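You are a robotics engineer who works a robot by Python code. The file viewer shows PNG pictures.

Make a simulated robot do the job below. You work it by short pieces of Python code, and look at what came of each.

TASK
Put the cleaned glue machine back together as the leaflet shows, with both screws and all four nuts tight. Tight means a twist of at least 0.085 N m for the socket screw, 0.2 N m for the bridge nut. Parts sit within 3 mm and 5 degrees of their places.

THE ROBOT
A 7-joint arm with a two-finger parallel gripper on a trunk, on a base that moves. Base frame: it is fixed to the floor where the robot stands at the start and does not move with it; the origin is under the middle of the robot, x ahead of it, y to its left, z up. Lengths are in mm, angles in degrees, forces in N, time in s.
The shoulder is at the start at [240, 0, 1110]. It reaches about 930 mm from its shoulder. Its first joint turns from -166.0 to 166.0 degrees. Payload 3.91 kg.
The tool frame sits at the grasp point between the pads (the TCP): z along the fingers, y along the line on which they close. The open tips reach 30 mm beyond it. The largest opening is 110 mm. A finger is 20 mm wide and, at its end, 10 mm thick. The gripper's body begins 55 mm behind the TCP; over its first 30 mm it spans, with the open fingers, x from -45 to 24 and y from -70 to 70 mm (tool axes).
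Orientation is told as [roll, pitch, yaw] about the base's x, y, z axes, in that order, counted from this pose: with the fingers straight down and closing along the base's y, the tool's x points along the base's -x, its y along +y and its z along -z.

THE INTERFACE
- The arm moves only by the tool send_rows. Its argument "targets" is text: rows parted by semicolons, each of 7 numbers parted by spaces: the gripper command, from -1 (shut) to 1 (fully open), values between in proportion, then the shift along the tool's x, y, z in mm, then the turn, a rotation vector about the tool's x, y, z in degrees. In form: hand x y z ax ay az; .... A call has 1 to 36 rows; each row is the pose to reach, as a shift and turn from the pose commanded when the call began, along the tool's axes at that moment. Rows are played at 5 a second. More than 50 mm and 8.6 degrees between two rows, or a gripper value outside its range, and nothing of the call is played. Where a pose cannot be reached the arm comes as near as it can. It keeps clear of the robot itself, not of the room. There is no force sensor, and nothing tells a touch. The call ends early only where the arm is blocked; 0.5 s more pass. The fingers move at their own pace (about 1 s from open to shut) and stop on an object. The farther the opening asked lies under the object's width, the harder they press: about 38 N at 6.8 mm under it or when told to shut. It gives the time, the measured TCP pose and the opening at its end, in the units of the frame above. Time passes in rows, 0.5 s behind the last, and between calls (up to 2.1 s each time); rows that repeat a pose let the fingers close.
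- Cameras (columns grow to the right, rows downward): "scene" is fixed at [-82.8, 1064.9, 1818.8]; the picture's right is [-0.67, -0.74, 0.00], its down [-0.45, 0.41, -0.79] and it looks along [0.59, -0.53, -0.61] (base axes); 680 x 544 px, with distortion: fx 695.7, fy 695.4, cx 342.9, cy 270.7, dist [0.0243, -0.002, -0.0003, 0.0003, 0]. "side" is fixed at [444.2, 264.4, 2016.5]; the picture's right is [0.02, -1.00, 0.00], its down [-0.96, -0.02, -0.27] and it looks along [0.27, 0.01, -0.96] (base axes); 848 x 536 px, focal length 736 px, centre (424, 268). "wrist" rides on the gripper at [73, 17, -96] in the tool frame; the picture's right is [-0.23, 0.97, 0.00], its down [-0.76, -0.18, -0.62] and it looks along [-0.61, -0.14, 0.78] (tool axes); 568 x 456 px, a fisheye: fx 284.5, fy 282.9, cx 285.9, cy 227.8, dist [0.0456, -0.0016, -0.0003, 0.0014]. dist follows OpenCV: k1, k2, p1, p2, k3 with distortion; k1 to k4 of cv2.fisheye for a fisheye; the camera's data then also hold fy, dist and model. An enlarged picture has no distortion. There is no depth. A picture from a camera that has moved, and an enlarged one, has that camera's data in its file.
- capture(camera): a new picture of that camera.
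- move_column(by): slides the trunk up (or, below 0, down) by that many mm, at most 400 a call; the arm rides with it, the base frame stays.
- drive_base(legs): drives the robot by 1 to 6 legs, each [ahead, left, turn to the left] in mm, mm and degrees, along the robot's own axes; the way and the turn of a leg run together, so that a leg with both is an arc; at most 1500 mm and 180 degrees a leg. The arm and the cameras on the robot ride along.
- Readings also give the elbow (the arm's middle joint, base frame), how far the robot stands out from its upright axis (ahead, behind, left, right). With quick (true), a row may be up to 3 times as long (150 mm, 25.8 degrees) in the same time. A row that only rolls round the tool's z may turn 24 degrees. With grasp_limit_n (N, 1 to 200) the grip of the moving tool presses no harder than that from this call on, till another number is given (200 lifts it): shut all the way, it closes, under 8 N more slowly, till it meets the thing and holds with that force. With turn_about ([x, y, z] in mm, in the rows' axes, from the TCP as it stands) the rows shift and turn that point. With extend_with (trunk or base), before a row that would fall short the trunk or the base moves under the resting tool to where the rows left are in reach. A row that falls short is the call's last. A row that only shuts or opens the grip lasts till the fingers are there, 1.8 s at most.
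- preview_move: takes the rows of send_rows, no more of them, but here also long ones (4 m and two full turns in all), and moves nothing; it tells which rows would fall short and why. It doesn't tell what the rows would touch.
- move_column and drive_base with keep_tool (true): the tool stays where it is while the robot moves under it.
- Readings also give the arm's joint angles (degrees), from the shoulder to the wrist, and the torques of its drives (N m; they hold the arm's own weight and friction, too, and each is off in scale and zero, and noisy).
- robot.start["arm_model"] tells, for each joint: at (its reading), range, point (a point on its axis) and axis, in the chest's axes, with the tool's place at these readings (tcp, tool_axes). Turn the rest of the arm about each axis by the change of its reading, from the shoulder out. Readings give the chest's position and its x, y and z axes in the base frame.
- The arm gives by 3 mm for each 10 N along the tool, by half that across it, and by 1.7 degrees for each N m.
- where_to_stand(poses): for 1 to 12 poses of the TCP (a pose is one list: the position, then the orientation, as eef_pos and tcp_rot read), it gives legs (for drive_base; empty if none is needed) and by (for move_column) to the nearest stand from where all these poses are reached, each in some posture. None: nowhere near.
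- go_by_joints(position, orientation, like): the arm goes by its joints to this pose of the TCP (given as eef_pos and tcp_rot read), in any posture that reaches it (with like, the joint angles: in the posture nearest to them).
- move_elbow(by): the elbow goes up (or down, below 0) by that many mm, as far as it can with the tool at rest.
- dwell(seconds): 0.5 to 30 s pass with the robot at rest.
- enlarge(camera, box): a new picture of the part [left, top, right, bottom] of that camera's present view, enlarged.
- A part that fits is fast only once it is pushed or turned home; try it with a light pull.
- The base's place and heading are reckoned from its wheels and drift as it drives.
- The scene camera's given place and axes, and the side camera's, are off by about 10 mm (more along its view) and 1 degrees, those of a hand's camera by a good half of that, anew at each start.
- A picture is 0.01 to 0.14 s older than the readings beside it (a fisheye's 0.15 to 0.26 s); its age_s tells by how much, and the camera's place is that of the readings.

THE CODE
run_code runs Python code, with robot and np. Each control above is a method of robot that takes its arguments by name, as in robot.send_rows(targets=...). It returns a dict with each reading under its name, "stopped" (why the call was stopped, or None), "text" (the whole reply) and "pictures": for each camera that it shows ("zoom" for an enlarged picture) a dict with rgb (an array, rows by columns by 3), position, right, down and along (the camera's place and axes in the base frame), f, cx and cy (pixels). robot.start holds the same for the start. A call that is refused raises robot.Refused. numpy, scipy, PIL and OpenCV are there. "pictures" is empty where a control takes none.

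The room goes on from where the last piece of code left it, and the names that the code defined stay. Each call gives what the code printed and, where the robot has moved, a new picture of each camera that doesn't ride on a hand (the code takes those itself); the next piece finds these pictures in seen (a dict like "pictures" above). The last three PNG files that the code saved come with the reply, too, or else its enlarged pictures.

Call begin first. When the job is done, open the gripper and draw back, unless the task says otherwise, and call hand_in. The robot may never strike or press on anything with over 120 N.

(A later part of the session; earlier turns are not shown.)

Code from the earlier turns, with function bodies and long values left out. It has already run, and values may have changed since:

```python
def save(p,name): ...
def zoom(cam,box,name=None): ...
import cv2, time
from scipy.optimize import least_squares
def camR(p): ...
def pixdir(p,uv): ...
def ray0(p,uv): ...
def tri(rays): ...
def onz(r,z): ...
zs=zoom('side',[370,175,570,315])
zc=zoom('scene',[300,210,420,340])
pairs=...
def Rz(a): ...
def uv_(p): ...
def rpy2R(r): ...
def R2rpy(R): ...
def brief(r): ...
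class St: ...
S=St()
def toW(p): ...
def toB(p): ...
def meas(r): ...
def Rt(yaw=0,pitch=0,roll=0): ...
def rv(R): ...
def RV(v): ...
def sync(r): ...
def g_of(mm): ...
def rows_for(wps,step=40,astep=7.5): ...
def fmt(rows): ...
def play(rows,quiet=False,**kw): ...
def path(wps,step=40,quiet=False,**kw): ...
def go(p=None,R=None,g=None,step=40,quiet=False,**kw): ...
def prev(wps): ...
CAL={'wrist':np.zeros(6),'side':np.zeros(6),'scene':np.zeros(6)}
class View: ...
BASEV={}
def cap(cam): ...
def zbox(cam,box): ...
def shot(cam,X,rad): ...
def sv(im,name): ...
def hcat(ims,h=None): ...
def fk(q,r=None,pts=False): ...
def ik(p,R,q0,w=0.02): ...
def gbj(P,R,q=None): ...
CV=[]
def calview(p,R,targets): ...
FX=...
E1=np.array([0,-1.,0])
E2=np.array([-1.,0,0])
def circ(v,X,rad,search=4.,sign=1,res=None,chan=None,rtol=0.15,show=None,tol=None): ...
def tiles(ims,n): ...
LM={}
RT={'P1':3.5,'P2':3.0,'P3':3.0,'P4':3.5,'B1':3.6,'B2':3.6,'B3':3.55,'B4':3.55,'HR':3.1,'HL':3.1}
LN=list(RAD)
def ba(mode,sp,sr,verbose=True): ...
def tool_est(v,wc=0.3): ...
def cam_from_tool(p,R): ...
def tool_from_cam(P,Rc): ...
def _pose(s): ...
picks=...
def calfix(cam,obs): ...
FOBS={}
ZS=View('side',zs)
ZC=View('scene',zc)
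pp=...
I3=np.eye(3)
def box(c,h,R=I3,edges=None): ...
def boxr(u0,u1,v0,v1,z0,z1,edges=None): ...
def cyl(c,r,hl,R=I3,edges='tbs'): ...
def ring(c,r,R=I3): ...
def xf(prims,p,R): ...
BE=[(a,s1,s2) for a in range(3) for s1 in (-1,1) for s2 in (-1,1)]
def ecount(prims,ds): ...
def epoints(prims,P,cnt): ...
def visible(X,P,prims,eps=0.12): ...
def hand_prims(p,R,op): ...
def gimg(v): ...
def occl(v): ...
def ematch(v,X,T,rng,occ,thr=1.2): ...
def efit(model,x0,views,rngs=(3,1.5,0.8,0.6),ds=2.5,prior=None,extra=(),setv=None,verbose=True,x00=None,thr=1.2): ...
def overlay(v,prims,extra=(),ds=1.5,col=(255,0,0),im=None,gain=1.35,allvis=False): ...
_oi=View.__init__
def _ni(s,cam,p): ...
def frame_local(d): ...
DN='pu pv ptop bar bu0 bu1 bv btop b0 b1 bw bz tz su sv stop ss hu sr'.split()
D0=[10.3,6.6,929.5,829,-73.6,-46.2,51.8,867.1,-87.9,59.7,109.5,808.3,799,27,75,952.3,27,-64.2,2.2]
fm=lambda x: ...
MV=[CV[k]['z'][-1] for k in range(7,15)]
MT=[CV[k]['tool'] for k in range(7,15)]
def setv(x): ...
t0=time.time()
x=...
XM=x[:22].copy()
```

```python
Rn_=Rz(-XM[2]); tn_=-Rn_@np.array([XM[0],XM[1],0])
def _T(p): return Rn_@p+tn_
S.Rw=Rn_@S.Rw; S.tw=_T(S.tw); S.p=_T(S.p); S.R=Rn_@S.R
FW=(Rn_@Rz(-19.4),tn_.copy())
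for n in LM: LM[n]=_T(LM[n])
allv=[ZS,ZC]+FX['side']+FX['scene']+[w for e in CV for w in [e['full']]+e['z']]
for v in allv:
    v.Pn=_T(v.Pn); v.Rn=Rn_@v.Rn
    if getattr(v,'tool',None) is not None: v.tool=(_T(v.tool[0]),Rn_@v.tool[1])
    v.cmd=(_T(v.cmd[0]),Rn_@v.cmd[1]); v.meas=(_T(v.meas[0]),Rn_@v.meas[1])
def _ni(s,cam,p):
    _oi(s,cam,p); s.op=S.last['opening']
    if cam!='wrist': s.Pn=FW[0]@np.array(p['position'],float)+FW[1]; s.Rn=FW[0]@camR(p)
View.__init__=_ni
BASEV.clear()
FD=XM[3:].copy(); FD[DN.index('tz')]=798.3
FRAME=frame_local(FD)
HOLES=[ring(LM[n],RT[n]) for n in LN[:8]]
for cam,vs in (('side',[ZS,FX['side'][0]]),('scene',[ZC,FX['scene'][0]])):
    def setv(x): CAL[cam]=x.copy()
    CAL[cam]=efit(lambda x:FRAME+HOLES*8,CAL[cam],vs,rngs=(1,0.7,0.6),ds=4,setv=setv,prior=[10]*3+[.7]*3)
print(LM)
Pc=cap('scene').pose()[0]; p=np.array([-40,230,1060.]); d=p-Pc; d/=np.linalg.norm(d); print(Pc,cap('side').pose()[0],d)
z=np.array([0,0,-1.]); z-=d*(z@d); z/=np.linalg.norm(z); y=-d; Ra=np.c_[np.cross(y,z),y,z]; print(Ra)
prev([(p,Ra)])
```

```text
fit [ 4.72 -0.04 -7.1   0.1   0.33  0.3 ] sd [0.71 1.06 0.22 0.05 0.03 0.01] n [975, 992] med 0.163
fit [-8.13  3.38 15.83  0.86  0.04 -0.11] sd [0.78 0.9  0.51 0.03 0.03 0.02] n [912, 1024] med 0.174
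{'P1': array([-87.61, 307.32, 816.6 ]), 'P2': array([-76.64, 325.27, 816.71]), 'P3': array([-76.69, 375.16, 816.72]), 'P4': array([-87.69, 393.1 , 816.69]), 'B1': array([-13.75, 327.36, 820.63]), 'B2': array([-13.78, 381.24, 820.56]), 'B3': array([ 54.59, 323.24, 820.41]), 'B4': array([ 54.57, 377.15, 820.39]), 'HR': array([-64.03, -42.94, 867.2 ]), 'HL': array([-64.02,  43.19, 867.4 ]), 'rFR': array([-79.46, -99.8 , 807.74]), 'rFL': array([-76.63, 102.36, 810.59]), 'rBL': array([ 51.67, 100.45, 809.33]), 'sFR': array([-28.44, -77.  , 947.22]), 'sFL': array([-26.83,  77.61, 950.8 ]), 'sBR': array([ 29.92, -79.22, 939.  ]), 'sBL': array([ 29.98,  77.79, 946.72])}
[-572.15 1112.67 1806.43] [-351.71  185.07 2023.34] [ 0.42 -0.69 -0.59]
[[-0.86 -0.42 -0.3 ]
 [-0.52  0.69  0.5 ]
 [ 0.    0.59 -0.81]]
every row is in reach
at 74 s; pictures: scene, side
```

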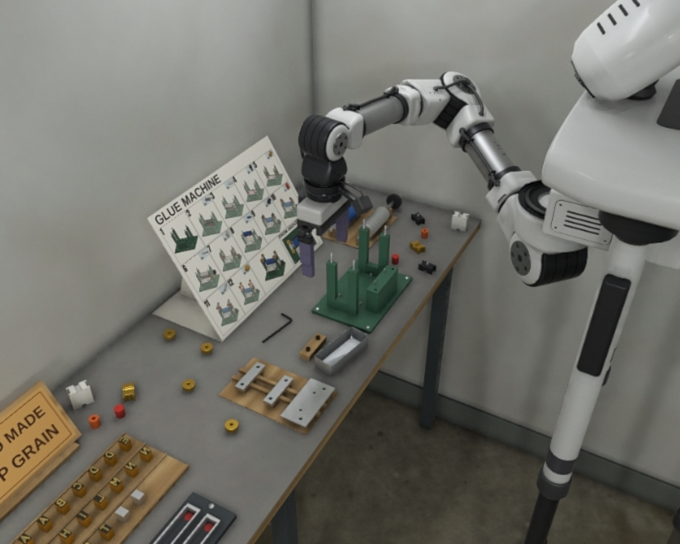

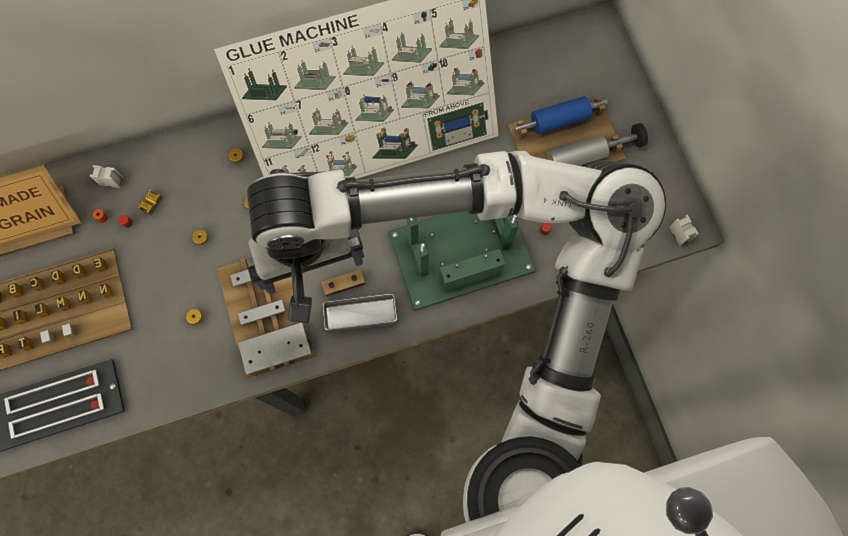

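```python
def grid(v,c,half,res,e1=E1,e2=E2,stp=10,lab=None,gain=1.3):
    im=np.clip(v.ortho(c,half,res,e1,e2)*gain,0,255).astype(np.uint8); h=np.broadcast_to(half,2); o=im.copy()
    c1=np.dot(c,e1) if lab is None else lab[0]; c2=np.dot(c,e2) if lab is None else lab[1]
    s1=np.sign(np.sum(e1)) if lab is None else 1; s2=np.sign(np.sum(e2)) if lab is None else 1
    for a in np.arange(np.ceil((c1-h[0])/stp)*stp,c1+h[0],stp):
        x=int(round((a-c1+h[0])/res)); cv2.line(o,(x,0),(x,im.shape[0]),(0,255,255),1)
    for b in np.arange(np.ceil((c2-h[1])/stp)*stp,c2+h[1],stp):
        y=int(round((b-c2+h[1])/res)); cv2.line(o,(0,y),(im.shape[1],y),(0,255,255),1)
    im=cv2.addWeighted(im,0.75,o,0.25,0); k=1 if stp/res>=36 else 2
    for a in np.arange(np.ceil((c1-h[0])/stp/k)*stp*k,c1+h[0],stp*k): cv2.putText(im,'%d'%(a*s1),(int((a-c1+h[0])/res)-10,11),0,0.38,(255,255,0),1,cv2.LINE_AA)
    for b in np.arange(np.ceil((c2-h[1])/stp/k)*stp*k,c2+h[1],stp*k): cv2.putText(im,'%d'%(b*s2),(0,int((b-c2+h[1])/res)+4),0,0.38,(255,255,0),1,cv2.LINE_AA)
    return im
def tool_now():
    v=cap('wrist'); return tool_est(v)
p=np.array([-40,230,1060.]); ims=[]
for ang in (0,90,180):
    Rb=Ra@RV([0,0,ang]); go(p,Rb); t,Rr=tool_now(); c=t+Rr@[0,0,-60]
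    v=shot('scene',c,135); ims.append(grid(v,c,(120,105),0.35,Ra[:,0]*-1,Ra[:,2],lab=(0,-60)))
    if ang==0:
        v=shot('side',c,135); sv(v,'c.png')
sv(hcat(ims[:2]),'a.png'); sv(ims[2],'b.png')
```

```text
t76 cmd [ -40.  230. 1060.] dev [-1.45 -0.18  0.8 ] drot [-0.04 -0.14  0.  ] open 110.0 q [ 48  84 -67 114 123 -90  42] elb [-141. -161. 1081.]
t77 cmd [ -40.  230. 1060.] dev [ 0.26 -0.14 -0.9 ] drot [-0.01 -0.01 -0.4 ] open 110.0 q [ 53 102 -79 115 137 -76 120] elb [-170. -178. 1184.]
t78 cmd [ -40.  230. 1060.] dev [ 0.86 -0.24 -0.1 ] drot [ 5.46 -8.59 13.98] open 110.0 q [ 55 124 -93 114 158 -64 172] elb [-206. -143. 1305.]
at 78 s; pictures: scene, side, c.png, a.png, b.png
```

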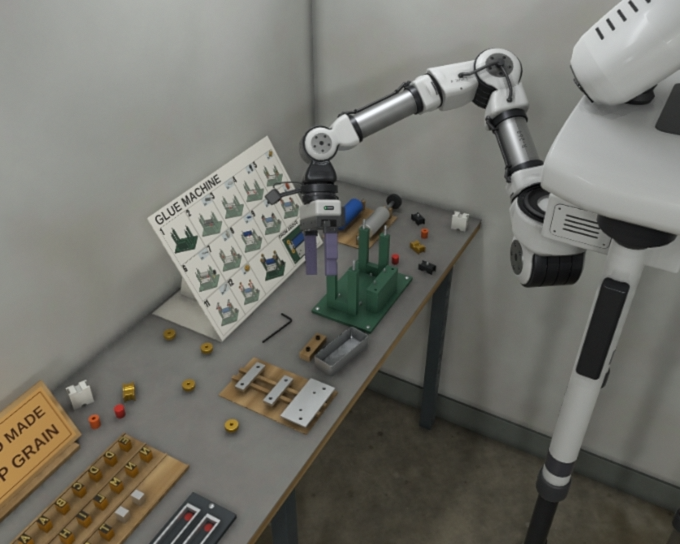

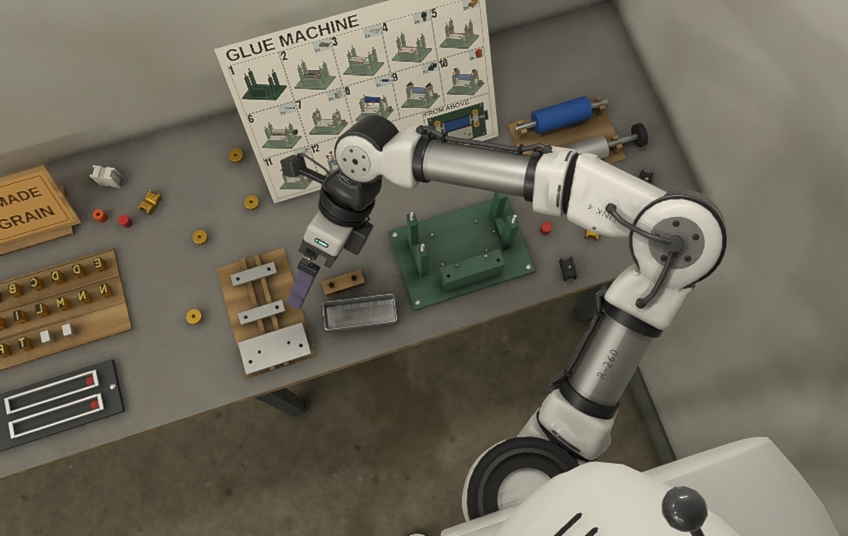

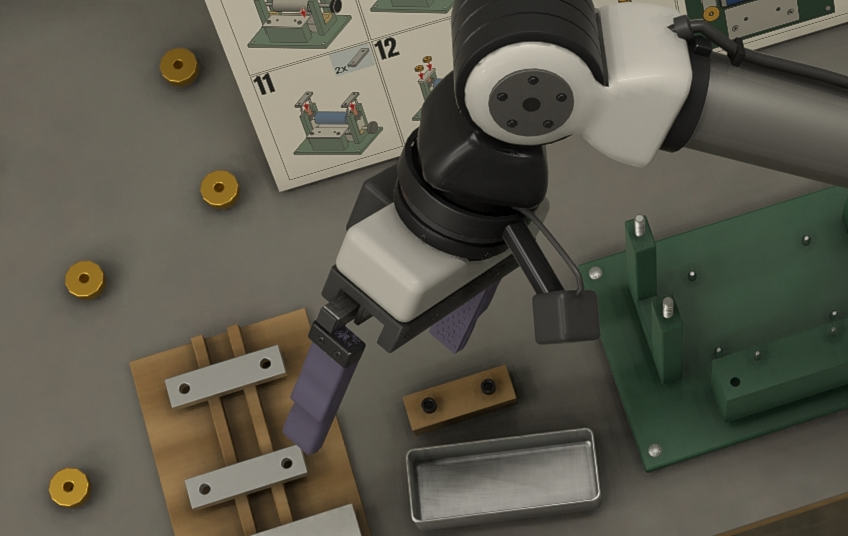

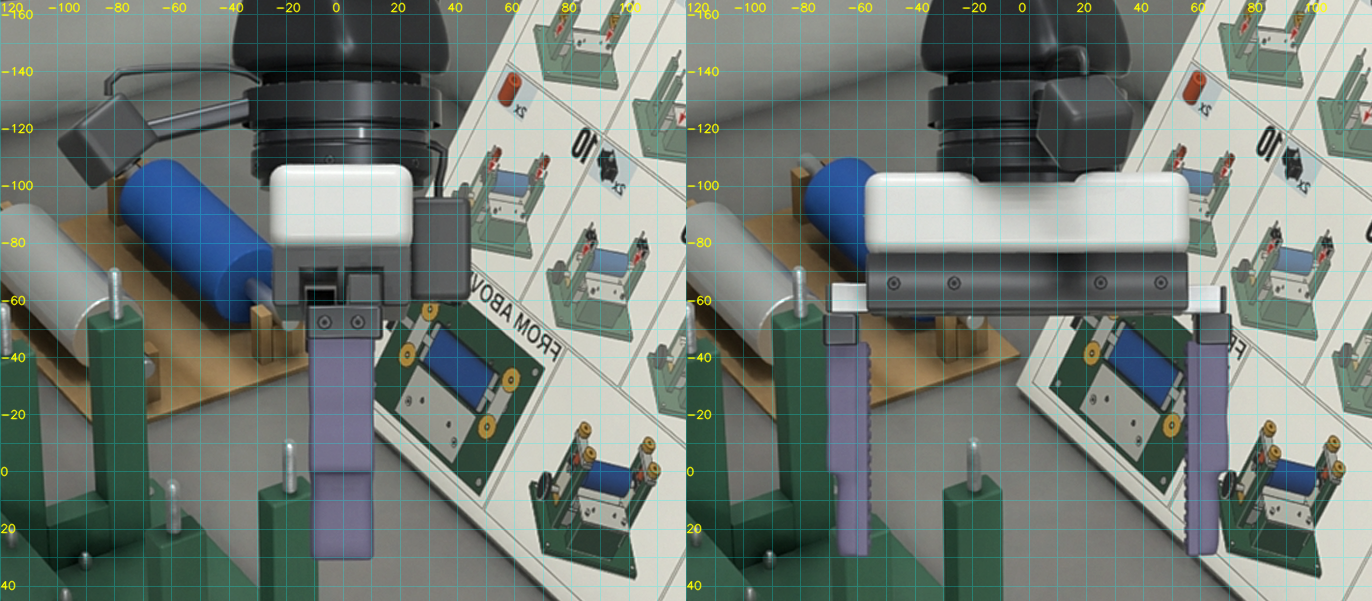

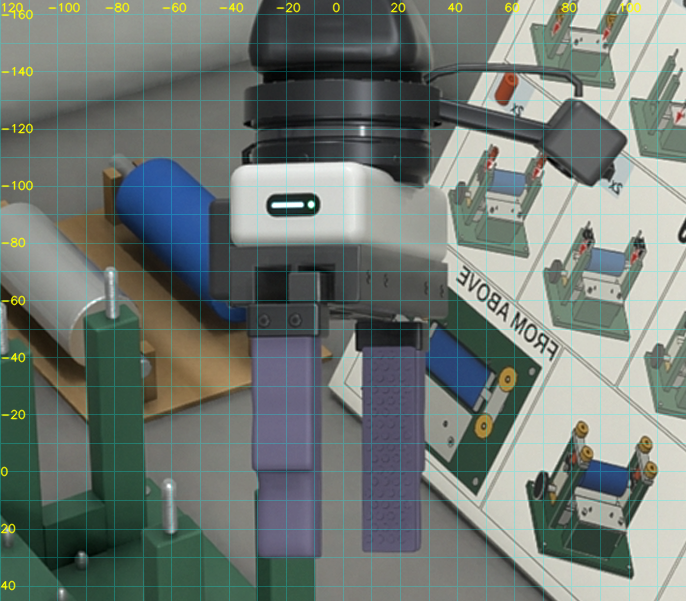

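```python
print(S.last['text']); print(S.last.keys())
sync(S.last)
def play(rows,quiet=False,tol=(6,1.5),**kw):
    for i in range(0,len(rows),36):
        ch=rows[i:i+36]
        r=robot.send_rows(targets=fmt(ch),**kw)
        S.last=r
        if r['stopped'] or 'short' in r['text']:
            print('STOPPED',r['text']); sync(r); S.g=ch[-1][0]; raise RuntimeError('stopped')
        S.g,S.p,S.R=ch[-1]
    pm,Rm=meas(r); S.log.append((S.p.copy(),S.R.copy(),pm,Rm,r))
    if not quiet: print('t%.0f cmd'%r['t'],S.p,'dev',pm-S.p,'drot',rv(Rm@S.R.T),'open',r['opening'],'q',np.round(r['joint angles']).astype(int),'elb',toW(r['elbow']).round())
    if np.linalg.norm(pm-S.p)>tol[0] or np.linalg.norm(rv(Rm@S.R.T))>tol[1]: print(r['text']); raise RuntimeError('deviation')
    return r
def hand_prims(p,R,op):
    o=op/2; P=[]
    for s in (-1,1): P+=[boxr(-11,11,s*(o-.5),s*(o+11),0,30.5,edges=''),boxr(-11.5,11.5,s*(o-.5),s*(o+15),-45,0,edges=''),boxr(-13,13,s*(o-.5),s*(o+15.5),-66,-45,edges='')]
    return xf(P+[boxr(-24.5,24.5,-56,56,-106,-54.5,edges=''),boxr(-46,-24,-28,28,-96,-58,edges='')],p,R)
def cam_prims(p,R): return xf([boxr(62,99,1,38,-134,-97,edges=''),boxr(25,65,0,20,-132,-113,edges=''),cyl([0,0,-175],40,70,edges='')],p,R)
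def occl(v):
    t=v.tool if getattr(v,'tool',None) is not None else v.cmd
    return hand_prims(t[0],t[1],v.op)+([] if v.cam=='wrist' else cam_prims(*t))
S.log=[]
go(None,S.R@RV([0,0,-120])); go([-40,230,1040],Rt(0))
TV=[]
for p,R in (([-50,210,960],Rt(0)),([-50,220,960],Rt(-80)),([-70,200,960],Rt(70))):
    go(p,R); TV.append(shot('wrist',[-50,210,815],95))
go([-40,330,1060],Rt(0))
def fixcmd():
    d=np.array([np.r_[pm-p,rv(Rm@R.T)] for p,R,pm,Rm,r in S.log]); print('cmd offset',d.mean(0),d.std(0)); S.p=S.p+d.mean(0)[:3]; S.R=RV(d.mean(0)[3:])@S.R; S.log=[]
fixcmd()
TF=[shot('side',[-50,210,815],85),shot('scene',[-50,210,815],85)]
sv(hcat(TV),'a.png'); sv(hcat([grid(TF[0],[-50,210,831],(85,70),0.25),grid(TF[1],[-50,210,831],(85,70),0.25)]),'b.png')
```

```text
t: 78.4
eef_pos: [723.1, 404.2, 1059.9]
tcp_rot: [-34.9, 10.1, -115.7]
opening: 110.0
joint angles: [54.6, 123.9, -92.8, 114.3, 157.7, -64.0, 172.5]
joint torques: [-0.05, 10.79, 7.13, -4.15, 0.46, -0.14, -0.08]
elbow: [687.0, -2.5, 1304.8]
out of reach, approached as far as the arm can: row 5 (row 5: joint 2, 7 at its end (1 is at the shoulder); short by 1.0 mm and 17.0 degrees)
joints allow a turn about the tool's z of: [0.0, -360.0]
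trunk travel left (down, up): [-619.0, 64.0]
robot x, y, heading: [193.7, 66.8, 18.7]
stands out: [731.0, 340.0, 340.0, 340.0]
chest position: [328.7, 113.3, 1104.3]
chest axes: [[0.946, 0.3241, -0.0004], [-0.3241, 0.946, 0.0004], [0.0005, -0.0002, 1.0]]
dict_keys(['stopped', 'text', 't', 'eef_pos', 'tcp_rot', 'opening', 'joint angles', 'joint torques', 'elbow', 'out of reach, approached as far as the arm can', "joints allow a turn about the tool's z of", 'trunk travel left (down, up)', 'robot x, y, heading', 'stands out', 'chest position', 'chest axes', 'pictures'])
t80 cmd [ -39.14  229.76 1059.9 ] dev [-0.52 -0.88 -0.2 ] drot [0.26 0.09 0.2 ] open 110.0 q [ 49  87 -69 114 125 -88  82] elb [-145. -170. 1095.]
t82 cmd [ -40.  230. 1040.] dev [ 0.41 -0.3  -0.6 ] drot [-0.2   0.1   0.09] open 110.0 q [ 41 104 -75 120 110 -96  82] elb [-125. -120. 1196.]
t83 cmd [-50. 210. 960.] dev [ 0.11 -0.86 -1.2 ] drot [ 0.1   0.1  -0.01] open 110.0 q [ 45  98 -83 127 100 -91  82] elb [-132. -144. 1155.]
t85 cmd [-50. 220. 960.] dev [-1.56  0.51 -0.8 ] drot [-0.02  0.1  -0.51] open 110.0 q [ 43 105 -87 126 104 -84 163] elb [-132. -131. 1193.]
t90 cmd [-70. 200. 960.] dev [ 0.11 -0.33 -1.6 ] drot [ 0.29  0.21 -0.01] open 110.0 q [ 47  93 -81 131  98 -95  15] elb [-139. -155. 1130.]
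t92 cmd [ -40.  330. 1060.] dev [-0.05 -0.23 -0.4 ] drot [ 0.   -0.4   0.19] open 110.0 q [ 25 109 -78 110 111 -94  88] elb [ -87.  -26. 1228.]
cmd offset [-0.25 -0.35 -0.8   0.07  0.03 -0.01] [0.65 0.47 0.48 0.17 0.2  0.24]
at 92 s; pictures: scene, side, a.png, b.png
```

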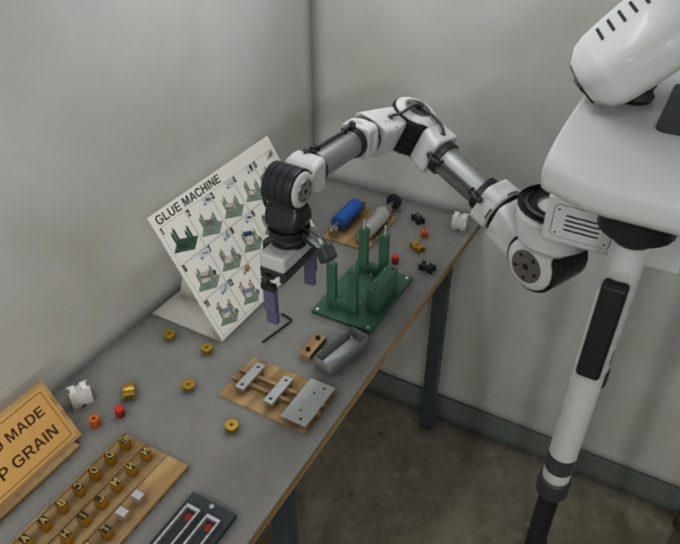

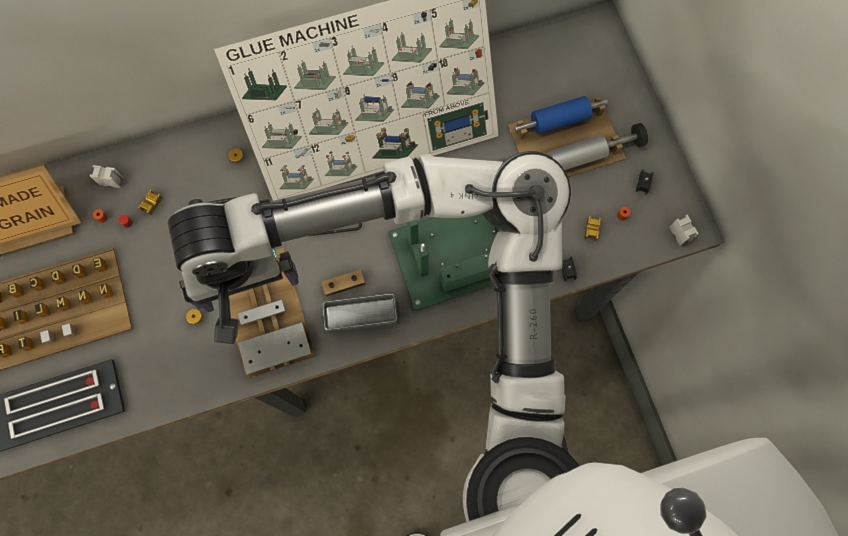

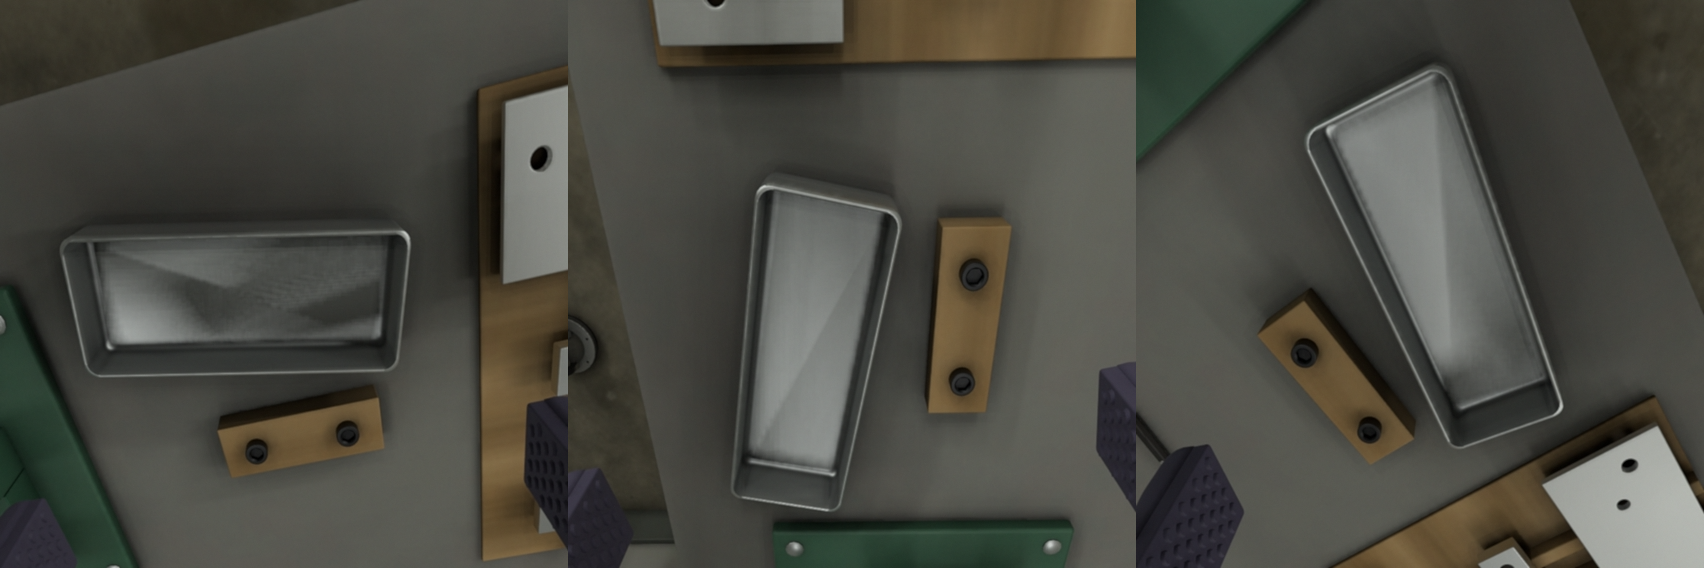

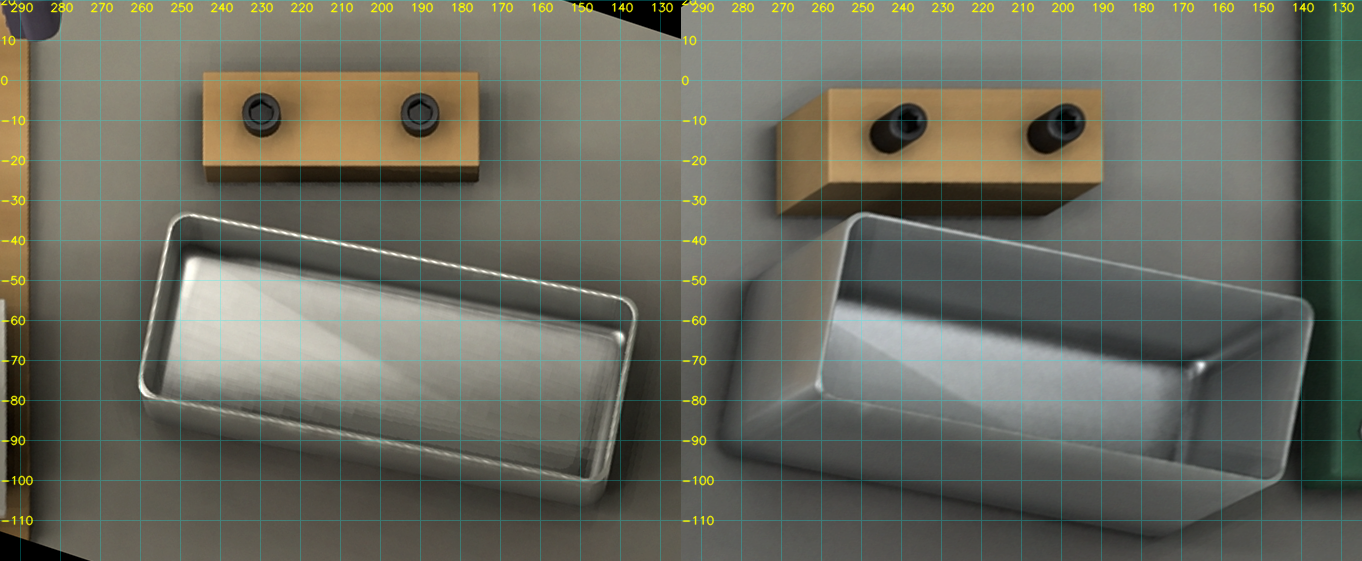

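```python
TZ=798.3
def tray_l(a=23,b=60,h=32): return [box([0,0,h-0.3],[a,b,0.3],edges='top')]
tm=lambda x:xf(tray_l(x[3],x[4],x[5]),np.array([x[0],x[1],TZ]),Rz(x[2]))
xt=efit(tm,[-67,198.3,-10.7,23.3,60.3,32],TF,rngs=(1.5,1,0.7))
efit(tm,xt,TV,rngs=(1.5,1,0.7))
def settle(p,R,n=1):
    """move so that the measured pose is p,R"""
    for i in range(n):
        t,Rr=tool_now(); e=p-t; er=rv(R@Rr.T); print(' settle',e,er)
        if np.abs(e).max()<0.5 and np.abs(er).max()<0.2: break
        go(S.p+e*0.8,RV(er*0.8)@S.R,quiet=True)
Rg=Rt(90+xt[2],8); pg=np.array([xt[0],xt[1],TZ+32-7])-Rg[:,2]*23
print(pg)
path([(pg+[0,0,130],Rg,g_of(60)),(pg+[0,0,30],)])
sv(hcat([cap('wrist'),shot('side',pg,90),shot('scene',pg,90)],456),'a.png')
```

```text
fit [-67.07 198.14 -11.04  23.29  59.88  31.7 ] sd [0.08 0.12 0.09 0.05 0.1  0.16] n [134, 134] med 0.048
fit [-67.21 198.2  -11.74  23.09  59.7   31.82] sd [0.07 0.13 0.1  0.07 0.15 0.29] n [96, 133, 103] med 0.271
[-66.45 201.28 846.08]
t96 cmd [-66.45 201.28 876.08] dev [-1.81  0.04  0.12] drot [-0.1   0.02 -0.07] open 59.4 q [ 41  96 -96 128  92 -89   8] elb [-115. -123. 1132.]
at 96 s; pictures: scene, side, a.png
```

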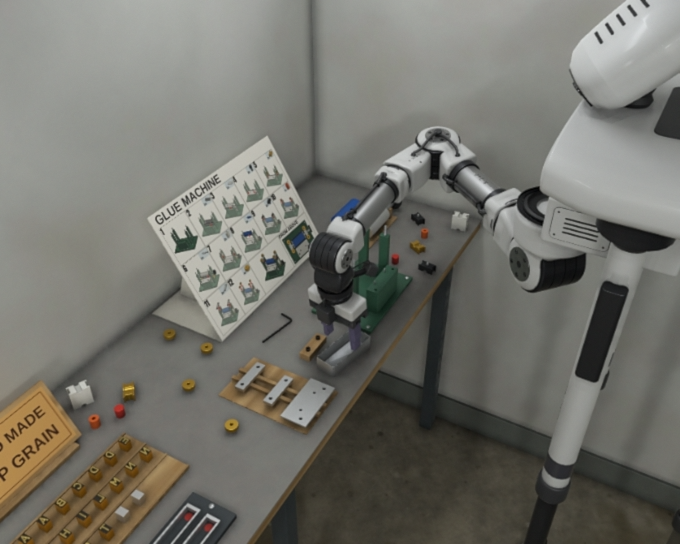

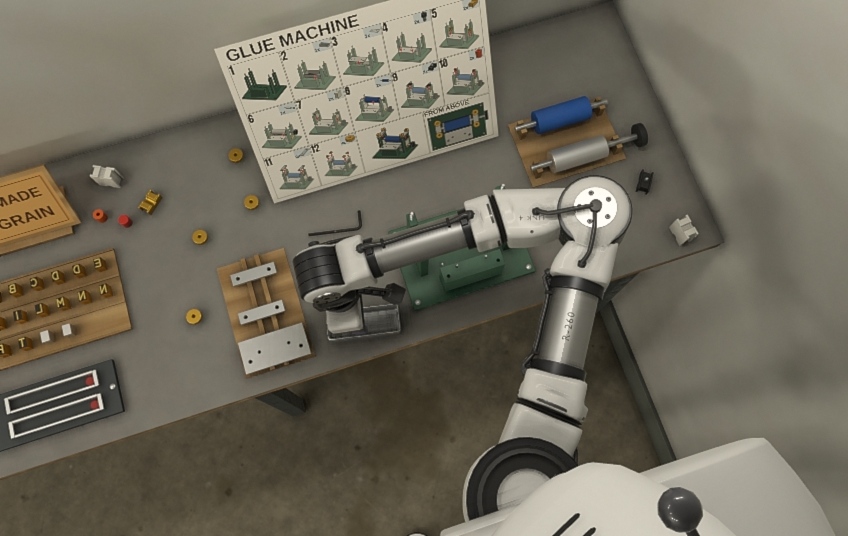

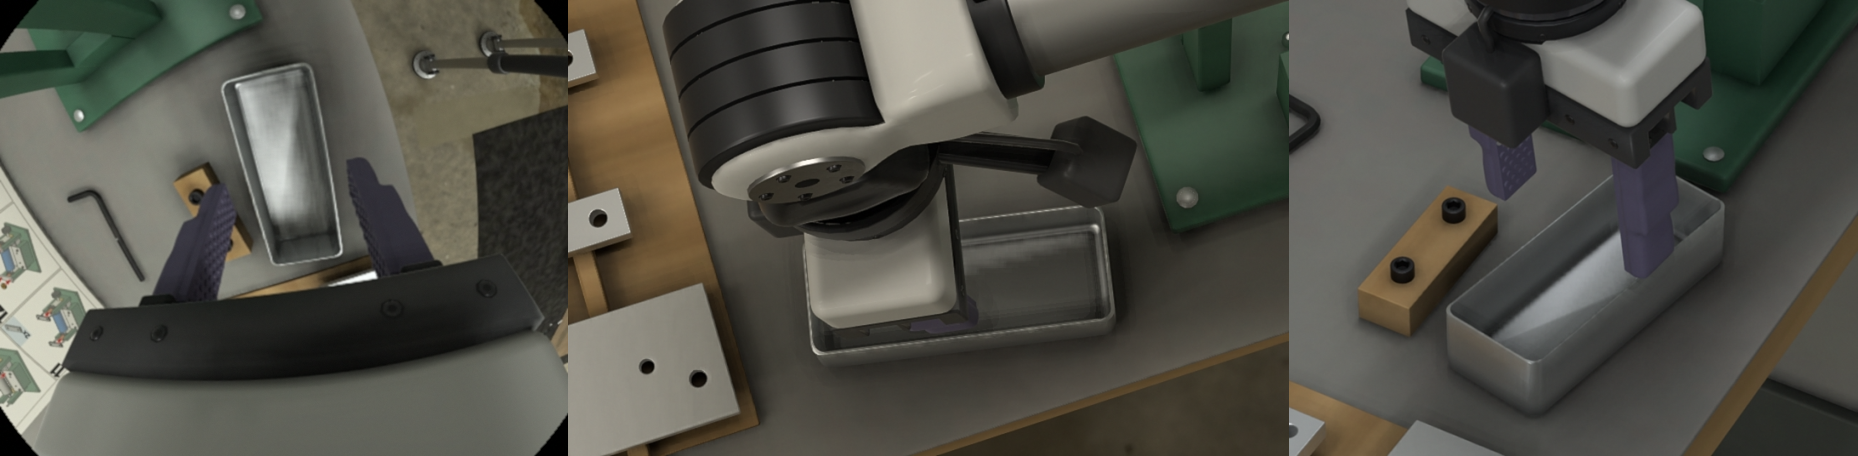

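```python
go(pg+[0.7,0,0],step=15)
def grip(force,mm=None,quiet=False):
    return path([(None,None,-1 if mm is None else g_of(mm)),(None,)],grasp_limit_n=force,quiet=quiet)
grip(20)
v=cap('wrist'); t_g=tool_est(v); print(t_g[0])
path([(pg+[0,0,15],None,None,8),(pg+[0,0,80],)])
v=shot('wrist',[xt[0],xt[1],TZ+32+80],70)
# tray in the hand
H0=(t_g[1].T@(np.array([xt[0],xt[1],TZ])-t_g[0]),t_g[1].T@Rz(xt[2]))
def held(H,tool): return tool[0]+tool[1]@H[0],tool[1]@H[1]
def fit_held(local,H,views,prior=(1.5,1.5,1.0,1,1,1),rngs=(2,1.2,0.7),ds=1.5,**kw):
    for w in views: w.pose()
    tool=views[0].tool; p0,R0_=held(H,tool)
    m=lambda x:xf(local,p0+R0_@x[:3],R0_@RV(x[3:]))
    x=efit(m,np.zeros(6),views,rngs=rngs,prior=prior,ds=ds,**kw)
    p1,R1=p0+R0_@x[:3],R0_@RV(x[3:])
    return tool[1].T@(p1-tool[0]),tool[1].T@R1
TRAY=tray_l(23.2,59.9,31.8)
H=fit_held(TRAY,H0,[v],prior=(1.5,1.5,0.7,.3,.5,.3)); print(H0[0],H[0])
sv(overlay(v,xf(TRAY,*held(H,v.tool))),'a.png')
```

```text
t97 cmd [-65.75 201.28 846.08] dev [-0.62 -0.93  0.02] drot [-0.1   0.02 -0.17] open 59.4 q [  40   94 -100  128   88  -88    8] elb [-111. -121. 1115.]
t100 cmd [-65.75 201.28 846.08] dev [-0.37 -1.12 -0.18] drot [-0.1   0.02 -0.07] open 2.4 q [  40   94 -100  128   88  -88    8] elb [-113. -122. 1115.]
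[-65.74 200.65 846.34]
t101 cmd [-66.45 201.28 926.08] dev [ 0.04 -1.66  0.72] drot [-0.   -0.   -0.17] open 2.4 q [ 42  99 -89 128  98 -93   8] elb [-118. -129. 1155.]
fit [-0.75 -1.69 -0.03  0.04 -0.03 -0.02] sd [0.36 0.25 0.62 0.3  0.49 0.29] n [36] med 0.144
[-3.96  0.76 47.95] [-2.29  1.51 48.22]
at 101 s; pictures: scene, side, a.png
```

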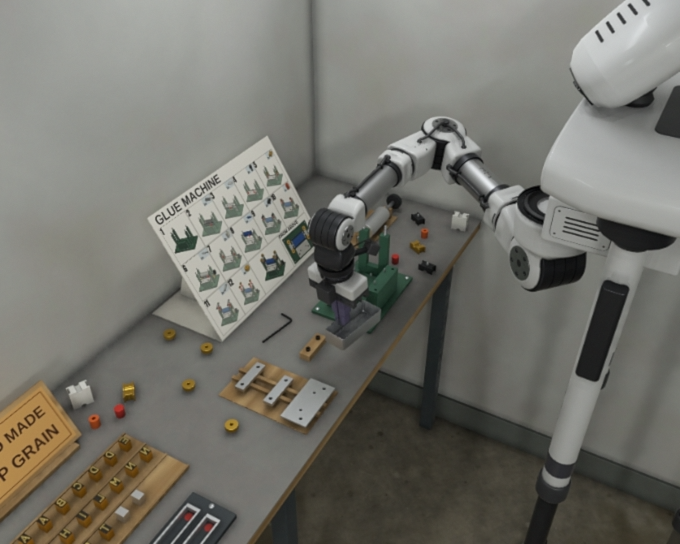

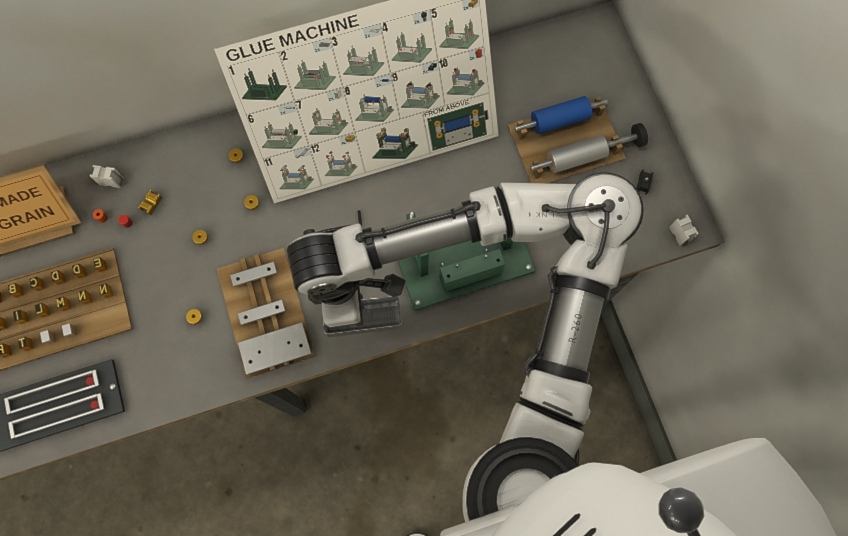

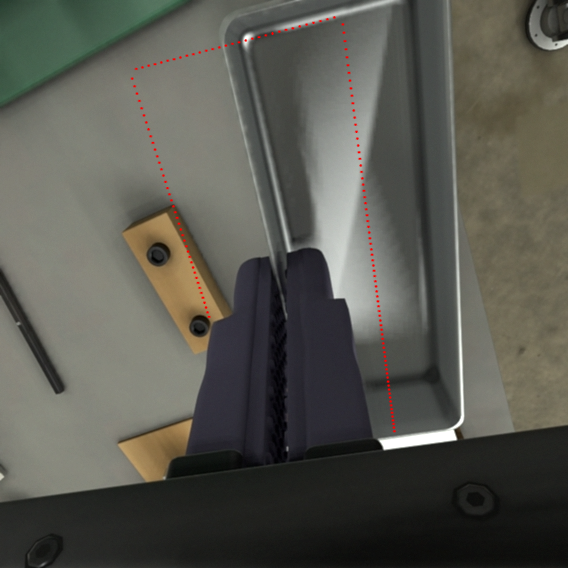

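```python
c=np.array([-85,200,895.])
v1=shot('scene',c,85); v2=shot('side',c,85); w=cap('wrist')
sv(v1,'a.png'); sv(v2,'b.png'); sv(w,'c.png')
print(S.last['text'])
```

```text
t: 101.3
eef_pos: [707.2, 366.8, 926.8]
tcp_rot: [0.0, 8.0, 97.9]
opening: 2.4
joint angles: [41.6, 98.6, -89.3, 128.4, 98.2, -93.1, 7.6]
joint torques: [0.08, 12.34, 7.71, -0.76, 0.01, -0.35, -0.03]
elbow: [766.5, 39.4, 1155.5]
joints allow a turn about the tool's z of: [170.0, -180.0]
trunk travel left (down, up): [-614.0, 68.0]
robot x, y, heading: [193.7, 66.8, 18.7]
stands out: [643.0, 340.0, 340.0, 340.0]
chest position: [327.5, 112.2, 1101.9]
chest axes: [[0.946, 0.3241, -0.0002], [-0.3241, 0.946, -0.0001], [0.0002, 0.0001, 1.0]]
at 101 s; pictures: a.png, b.png, c.png
```

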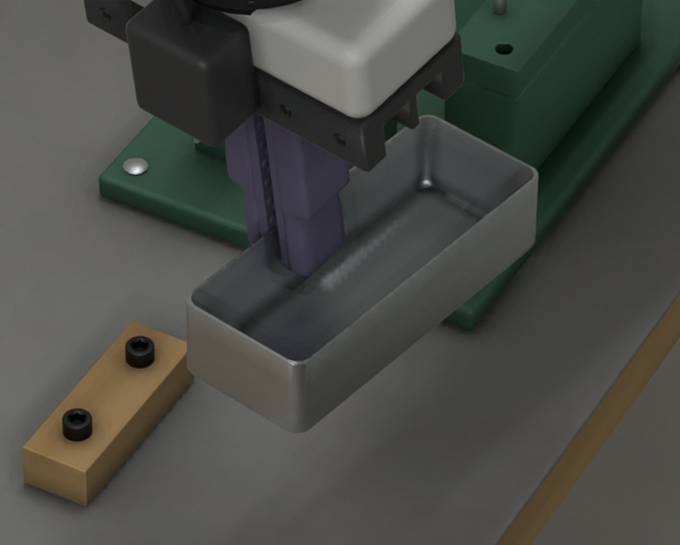

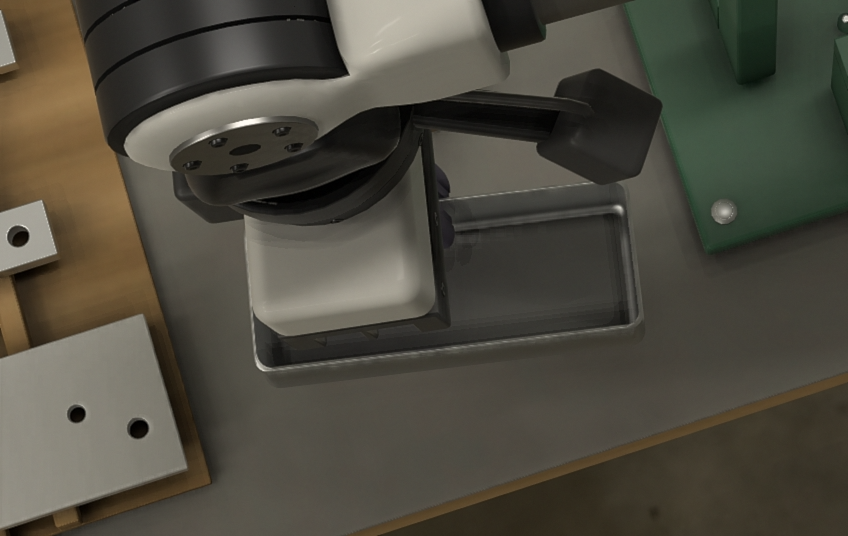

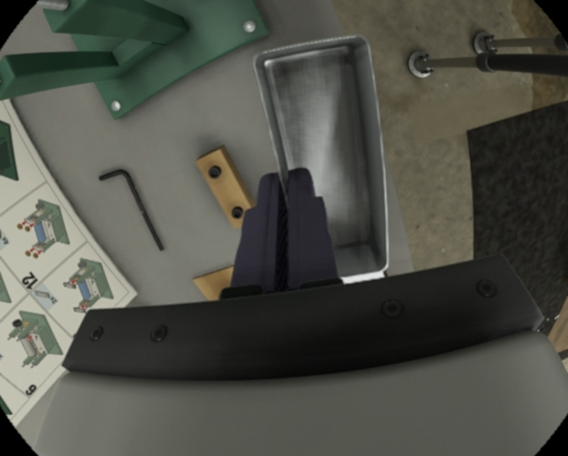

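```python
H1=(H0[0]+[0,22,0],H0[1])
w2=shot('wrist',c+[0,0,15],80)
for q in (v1,v2): q.tool=w2.pose() and w2.tool
H=fit_held(TRAY,H1,[w2,v1,v2],prior=(3,3,3,4,4,3),rngs=(4,3,2,1.2,0.7)); print(H[0],rv(held(H,w2.tool)[1]))
Hw=fit_held(TRAY,H,[w2],prior=(1,1,1,1,1,1),rngs=(1,0.7))
sv(hcat([overlay(q,xf(TRAY,*held(H,w2.tool))) for q in (w2,v1,v2)],500),'a.png')
```

```text
fit [ 0.3  -3.25  0.14 -0.72 -0.36 -0.57] sd [0.19 0.16 0.16 0.23 0.34 0.1 ] n [142, 114, 121] med 0.116
[-0.72 22.47 48.26] [ -0.75  -0.39 -11.7 ]
fit [-0.06  0.01 -1.13 -0.06 -0.23  0.06] sd [0.44 0.37 0.53 0.68 0.89 0.2 ] n [143] med 0.15
at 101 s; pictures: a.png
```

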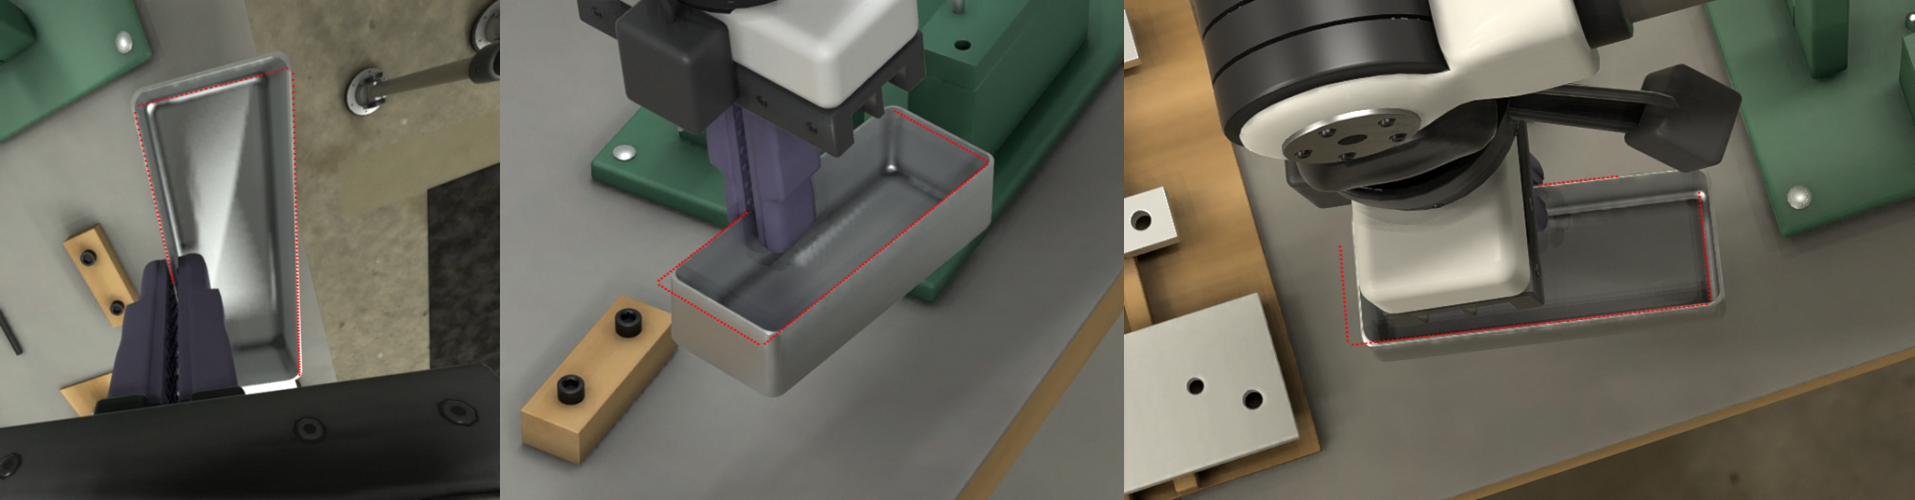

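```python
H=fit_held(TRAY,(H[0]+[4.3,0,0],H[1]),[w2,v1,v2],prior=(3,3,3,4,4,3),rngs=(2,1.2,0.7)); print(H[0],rv(held(H,w2.tool)[1]))
Hw=fit_held(TRAY,H,[w2],prior=(1,1,1,1,1,1),rngs=(1,0.7))
sv(hcat([overlay(q,xf(TRAY,*held(H,w2.tool))) for q in (w2,v1,v2)],500),'a.png')
```

```text
fit [-0.19  0.23 -0.75  0.78  0.36  0.33] sd [0.17 0.1  0.13 0.11 0.28 0.09] n [149, 165, 130] med 0.109
[ 3.26 22.65 48.98] [  0.06  -0.11 -11.37]
fit [-0.07 -0.15 -1.15 -0.28 -0.11 -0.27] sd [0.44 0.36 0.51 0.69 0.89 0.19] n [150] med 0.138
at 101 s; pictures: a.png
```

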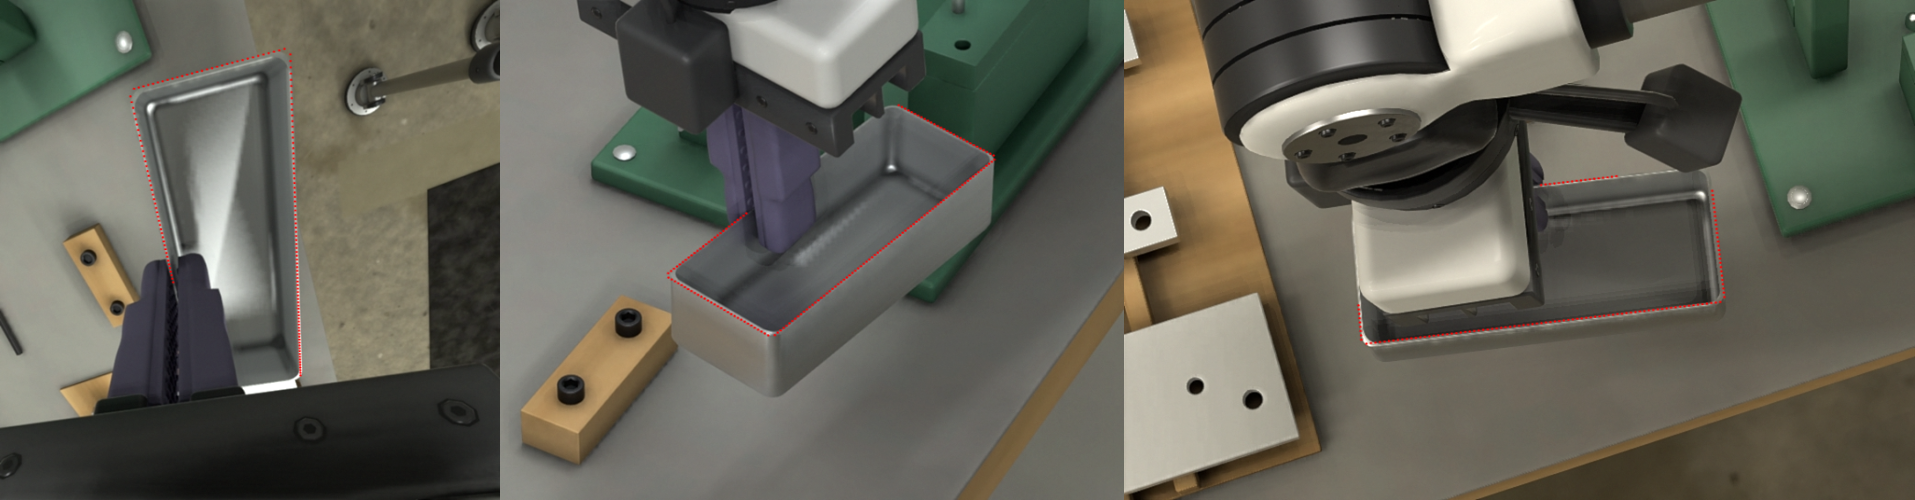

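```python
def sdf(X,q):
    Y=(X-q['c'])@q['R']
    if q['t']=='b': d=np.abs(Y)-q['h']
    else: d=np.c_[np.hypot(Y[:,0],Y[:,1])-q['h'][0],np.abs(Y[:,2])-q['h'][2]]
    return np.linalg.norm(np.maximum(d,0),axis=1)+np.minimum(d.max(1),0)
def surf(q,ds=2.5):
    h=q['h']
    if q['t']=='b':
        g=[np.linspace(-a,a,max(2,int(2*a/ds)+1)) for a in h]; L=[]
        for a in range(3):
            A,B=np.meshgrid(g[(a+1)%3],g[(a+2)%3])
            for s in (-1,1):
                x=np.zeros((A.size,3)); x[:,a]=s*h[a]; x[:,(a+1)%3]=A.ravel(); x[:,(a+2)%3]=B.ravel(); L.append(x)
    else:
        t=np.linspace(0,2*np.pi,max(12,int(6.3*h[0]/ds))); L=[np.c_[h[0]*np.cos(t),h[0]*np.sin(t),0*t+z] for z in np.linspace(-h[2],h[2],max(2,int(2*h[2]/ds)+1))]
        L+=[np.c_[r*np.cos(t),r*np.sin(t),0*t+s*h[2]] for r in np.arange(0,h[0],ds) for s in (-1,1)]
    return np.vstack(L)@q['R'].T+q['c']
HN='tipA fingA carA tipB fingB carB body sidebox cam bracket wrist'.split()
def clear(p,R,op,scene,show=True):
    out={}
    for n,q in zip(HN,hand_prims(p,R,op)+cam_prims(p,R)):
        X=surf(q); out[n]=min(sdf(X,s).min() for s in scene if s['t']!='r')
    if show: print({k:round(float(d),1) for k,d in out.items() if d<25})
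    return out
PINS=[cyl([a*27.2,b*39.6,812.5],2.5,4,edges='') for a in (-1,1) for b in (-1,1)]+[cyl([0,b*64.3,812.5],2.5,4,edges='') for b in (-1,1)]+[cyl([-53,b*25,871.5],2.5,4,edges='') for b in (-1,1)]
PLACED=list(PINS)
def loc(views,heldp=lambda tool:[],model=None,verbose=True,rngs=(2,1.2,0.8),ds=3,prior=(.7,.7,.7,.07,.07,.07)):
    views[0].pose(); t0_,R0_=views[0].tool; model=FRAME if model is None else model
    def setv(x):
        for w in views: w.tool=(t0_+x[:3],RV(x[3:])@R0_)
    x=efit(lambda x:model,np.zeros(6),views,rngs=rngs,ds=ds,setv=setv,prior=prior,extra=heldp((t0_,R0_))+PLACED,verbose=verbose); setv(x)
    return views[0].tool
def tool_for(H,p,R): Rr=R@H[1].T; return np.array(p,float)-Rr@H[0],Rr
def solid(prims): return [dict(q,e='') for q in prims]
H=(H[0]+H[1]@[0,0,-0.5],H[1])
pt,Rp=tool_for(H,[0,0,808.4],I3); print(pt,R2rpy(Rp)); clear(pt,Rp,16,FRAME+PLACED)
path([([S.p[0],S.p[1],1025],),([pt[0],pt[1],1025],Rp)],step=30)
go(pt+[0,0,22],Rp,step=25)
TRS=[box([0,0,16],[23,60,16],edges='')]
w=cap('wrist'); print(tool_est(w)[0]); t=loc([w],lambda t:xf(TRS,*held(H,t))); print(t[0]); w2=zbox('wrist',[100,0,500,290]); t=loc([w2],lambda t:xf(TRS,*held(H,t))); print(t[0])
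v1=shot('scene',[0,0,840],100); v2=shot('side',[0,0,840],100)
for q in (v1,v2): q.tool=t
H2=fit_held(TRAY,H,[w2,v1,v2],extra=FRAME); print(held(H2,t)[0],rv(held(H2,t)[1]))
sv(hcat([overlay(q,xf(TRAY,*held(H2,t))+FRAME,ds=3) for q in (w2,v1,v2)],500),'a.png')
```

```text
[ 22.66  10.14 856.92] [ 0.06  8.03 90.21]
{'tipA': 16.7, 'tipB': 16.7, 'body': 23.2, 'sidebox': 1.9, 'cam': 14.9, 'wrist': 8.6}
t104 cmd [  22.66   10.14 1025.  ] dev [-0.88 -0.68  1.1 ] drot [-0.37 -0.26 -0.09] open 2.4 q [ 65 106 -80 114 103 -98 -40] elb [-232. -219. 1204.]
t106 cmd [ 22.66  10.14 878.92] dev [-1.9  -1.49 -0.62] drot [-0.37 -0.26 -0.09] open 2.4 q [ 64  96 -96 118  87 -88 -37] elb [-218. -223. 1130.]
[ 21.4    9.74 878.38]
fit [ 0.21 -0.68 -0.17 -0.01  0.01 -0.01] sd [0.1  0.08 0.15 0.06 0.06 0.04] n [339] med 0.146
[ 21.61   9.07 878.21]
fit [ 0.42 -0.82 -0.18 -0.    0.03 -0.02] sd [0.08 0.07 0.14 0.05 0.05 0.04] n [470] med 0.106
[ 21.82   8.92 878.2 ]
fit [-0.36  0.63  0.16  0.45 -0.92  0.3 ] sd [0.19 0.11 0.14 0.13 0.34 0.08] n [148, 144, 167] med 0.09
[ -1.09  -0.81 829.82] [ 0.17 -1.07  0.25]
at 106 s; pictures: scene, side, a.png
```

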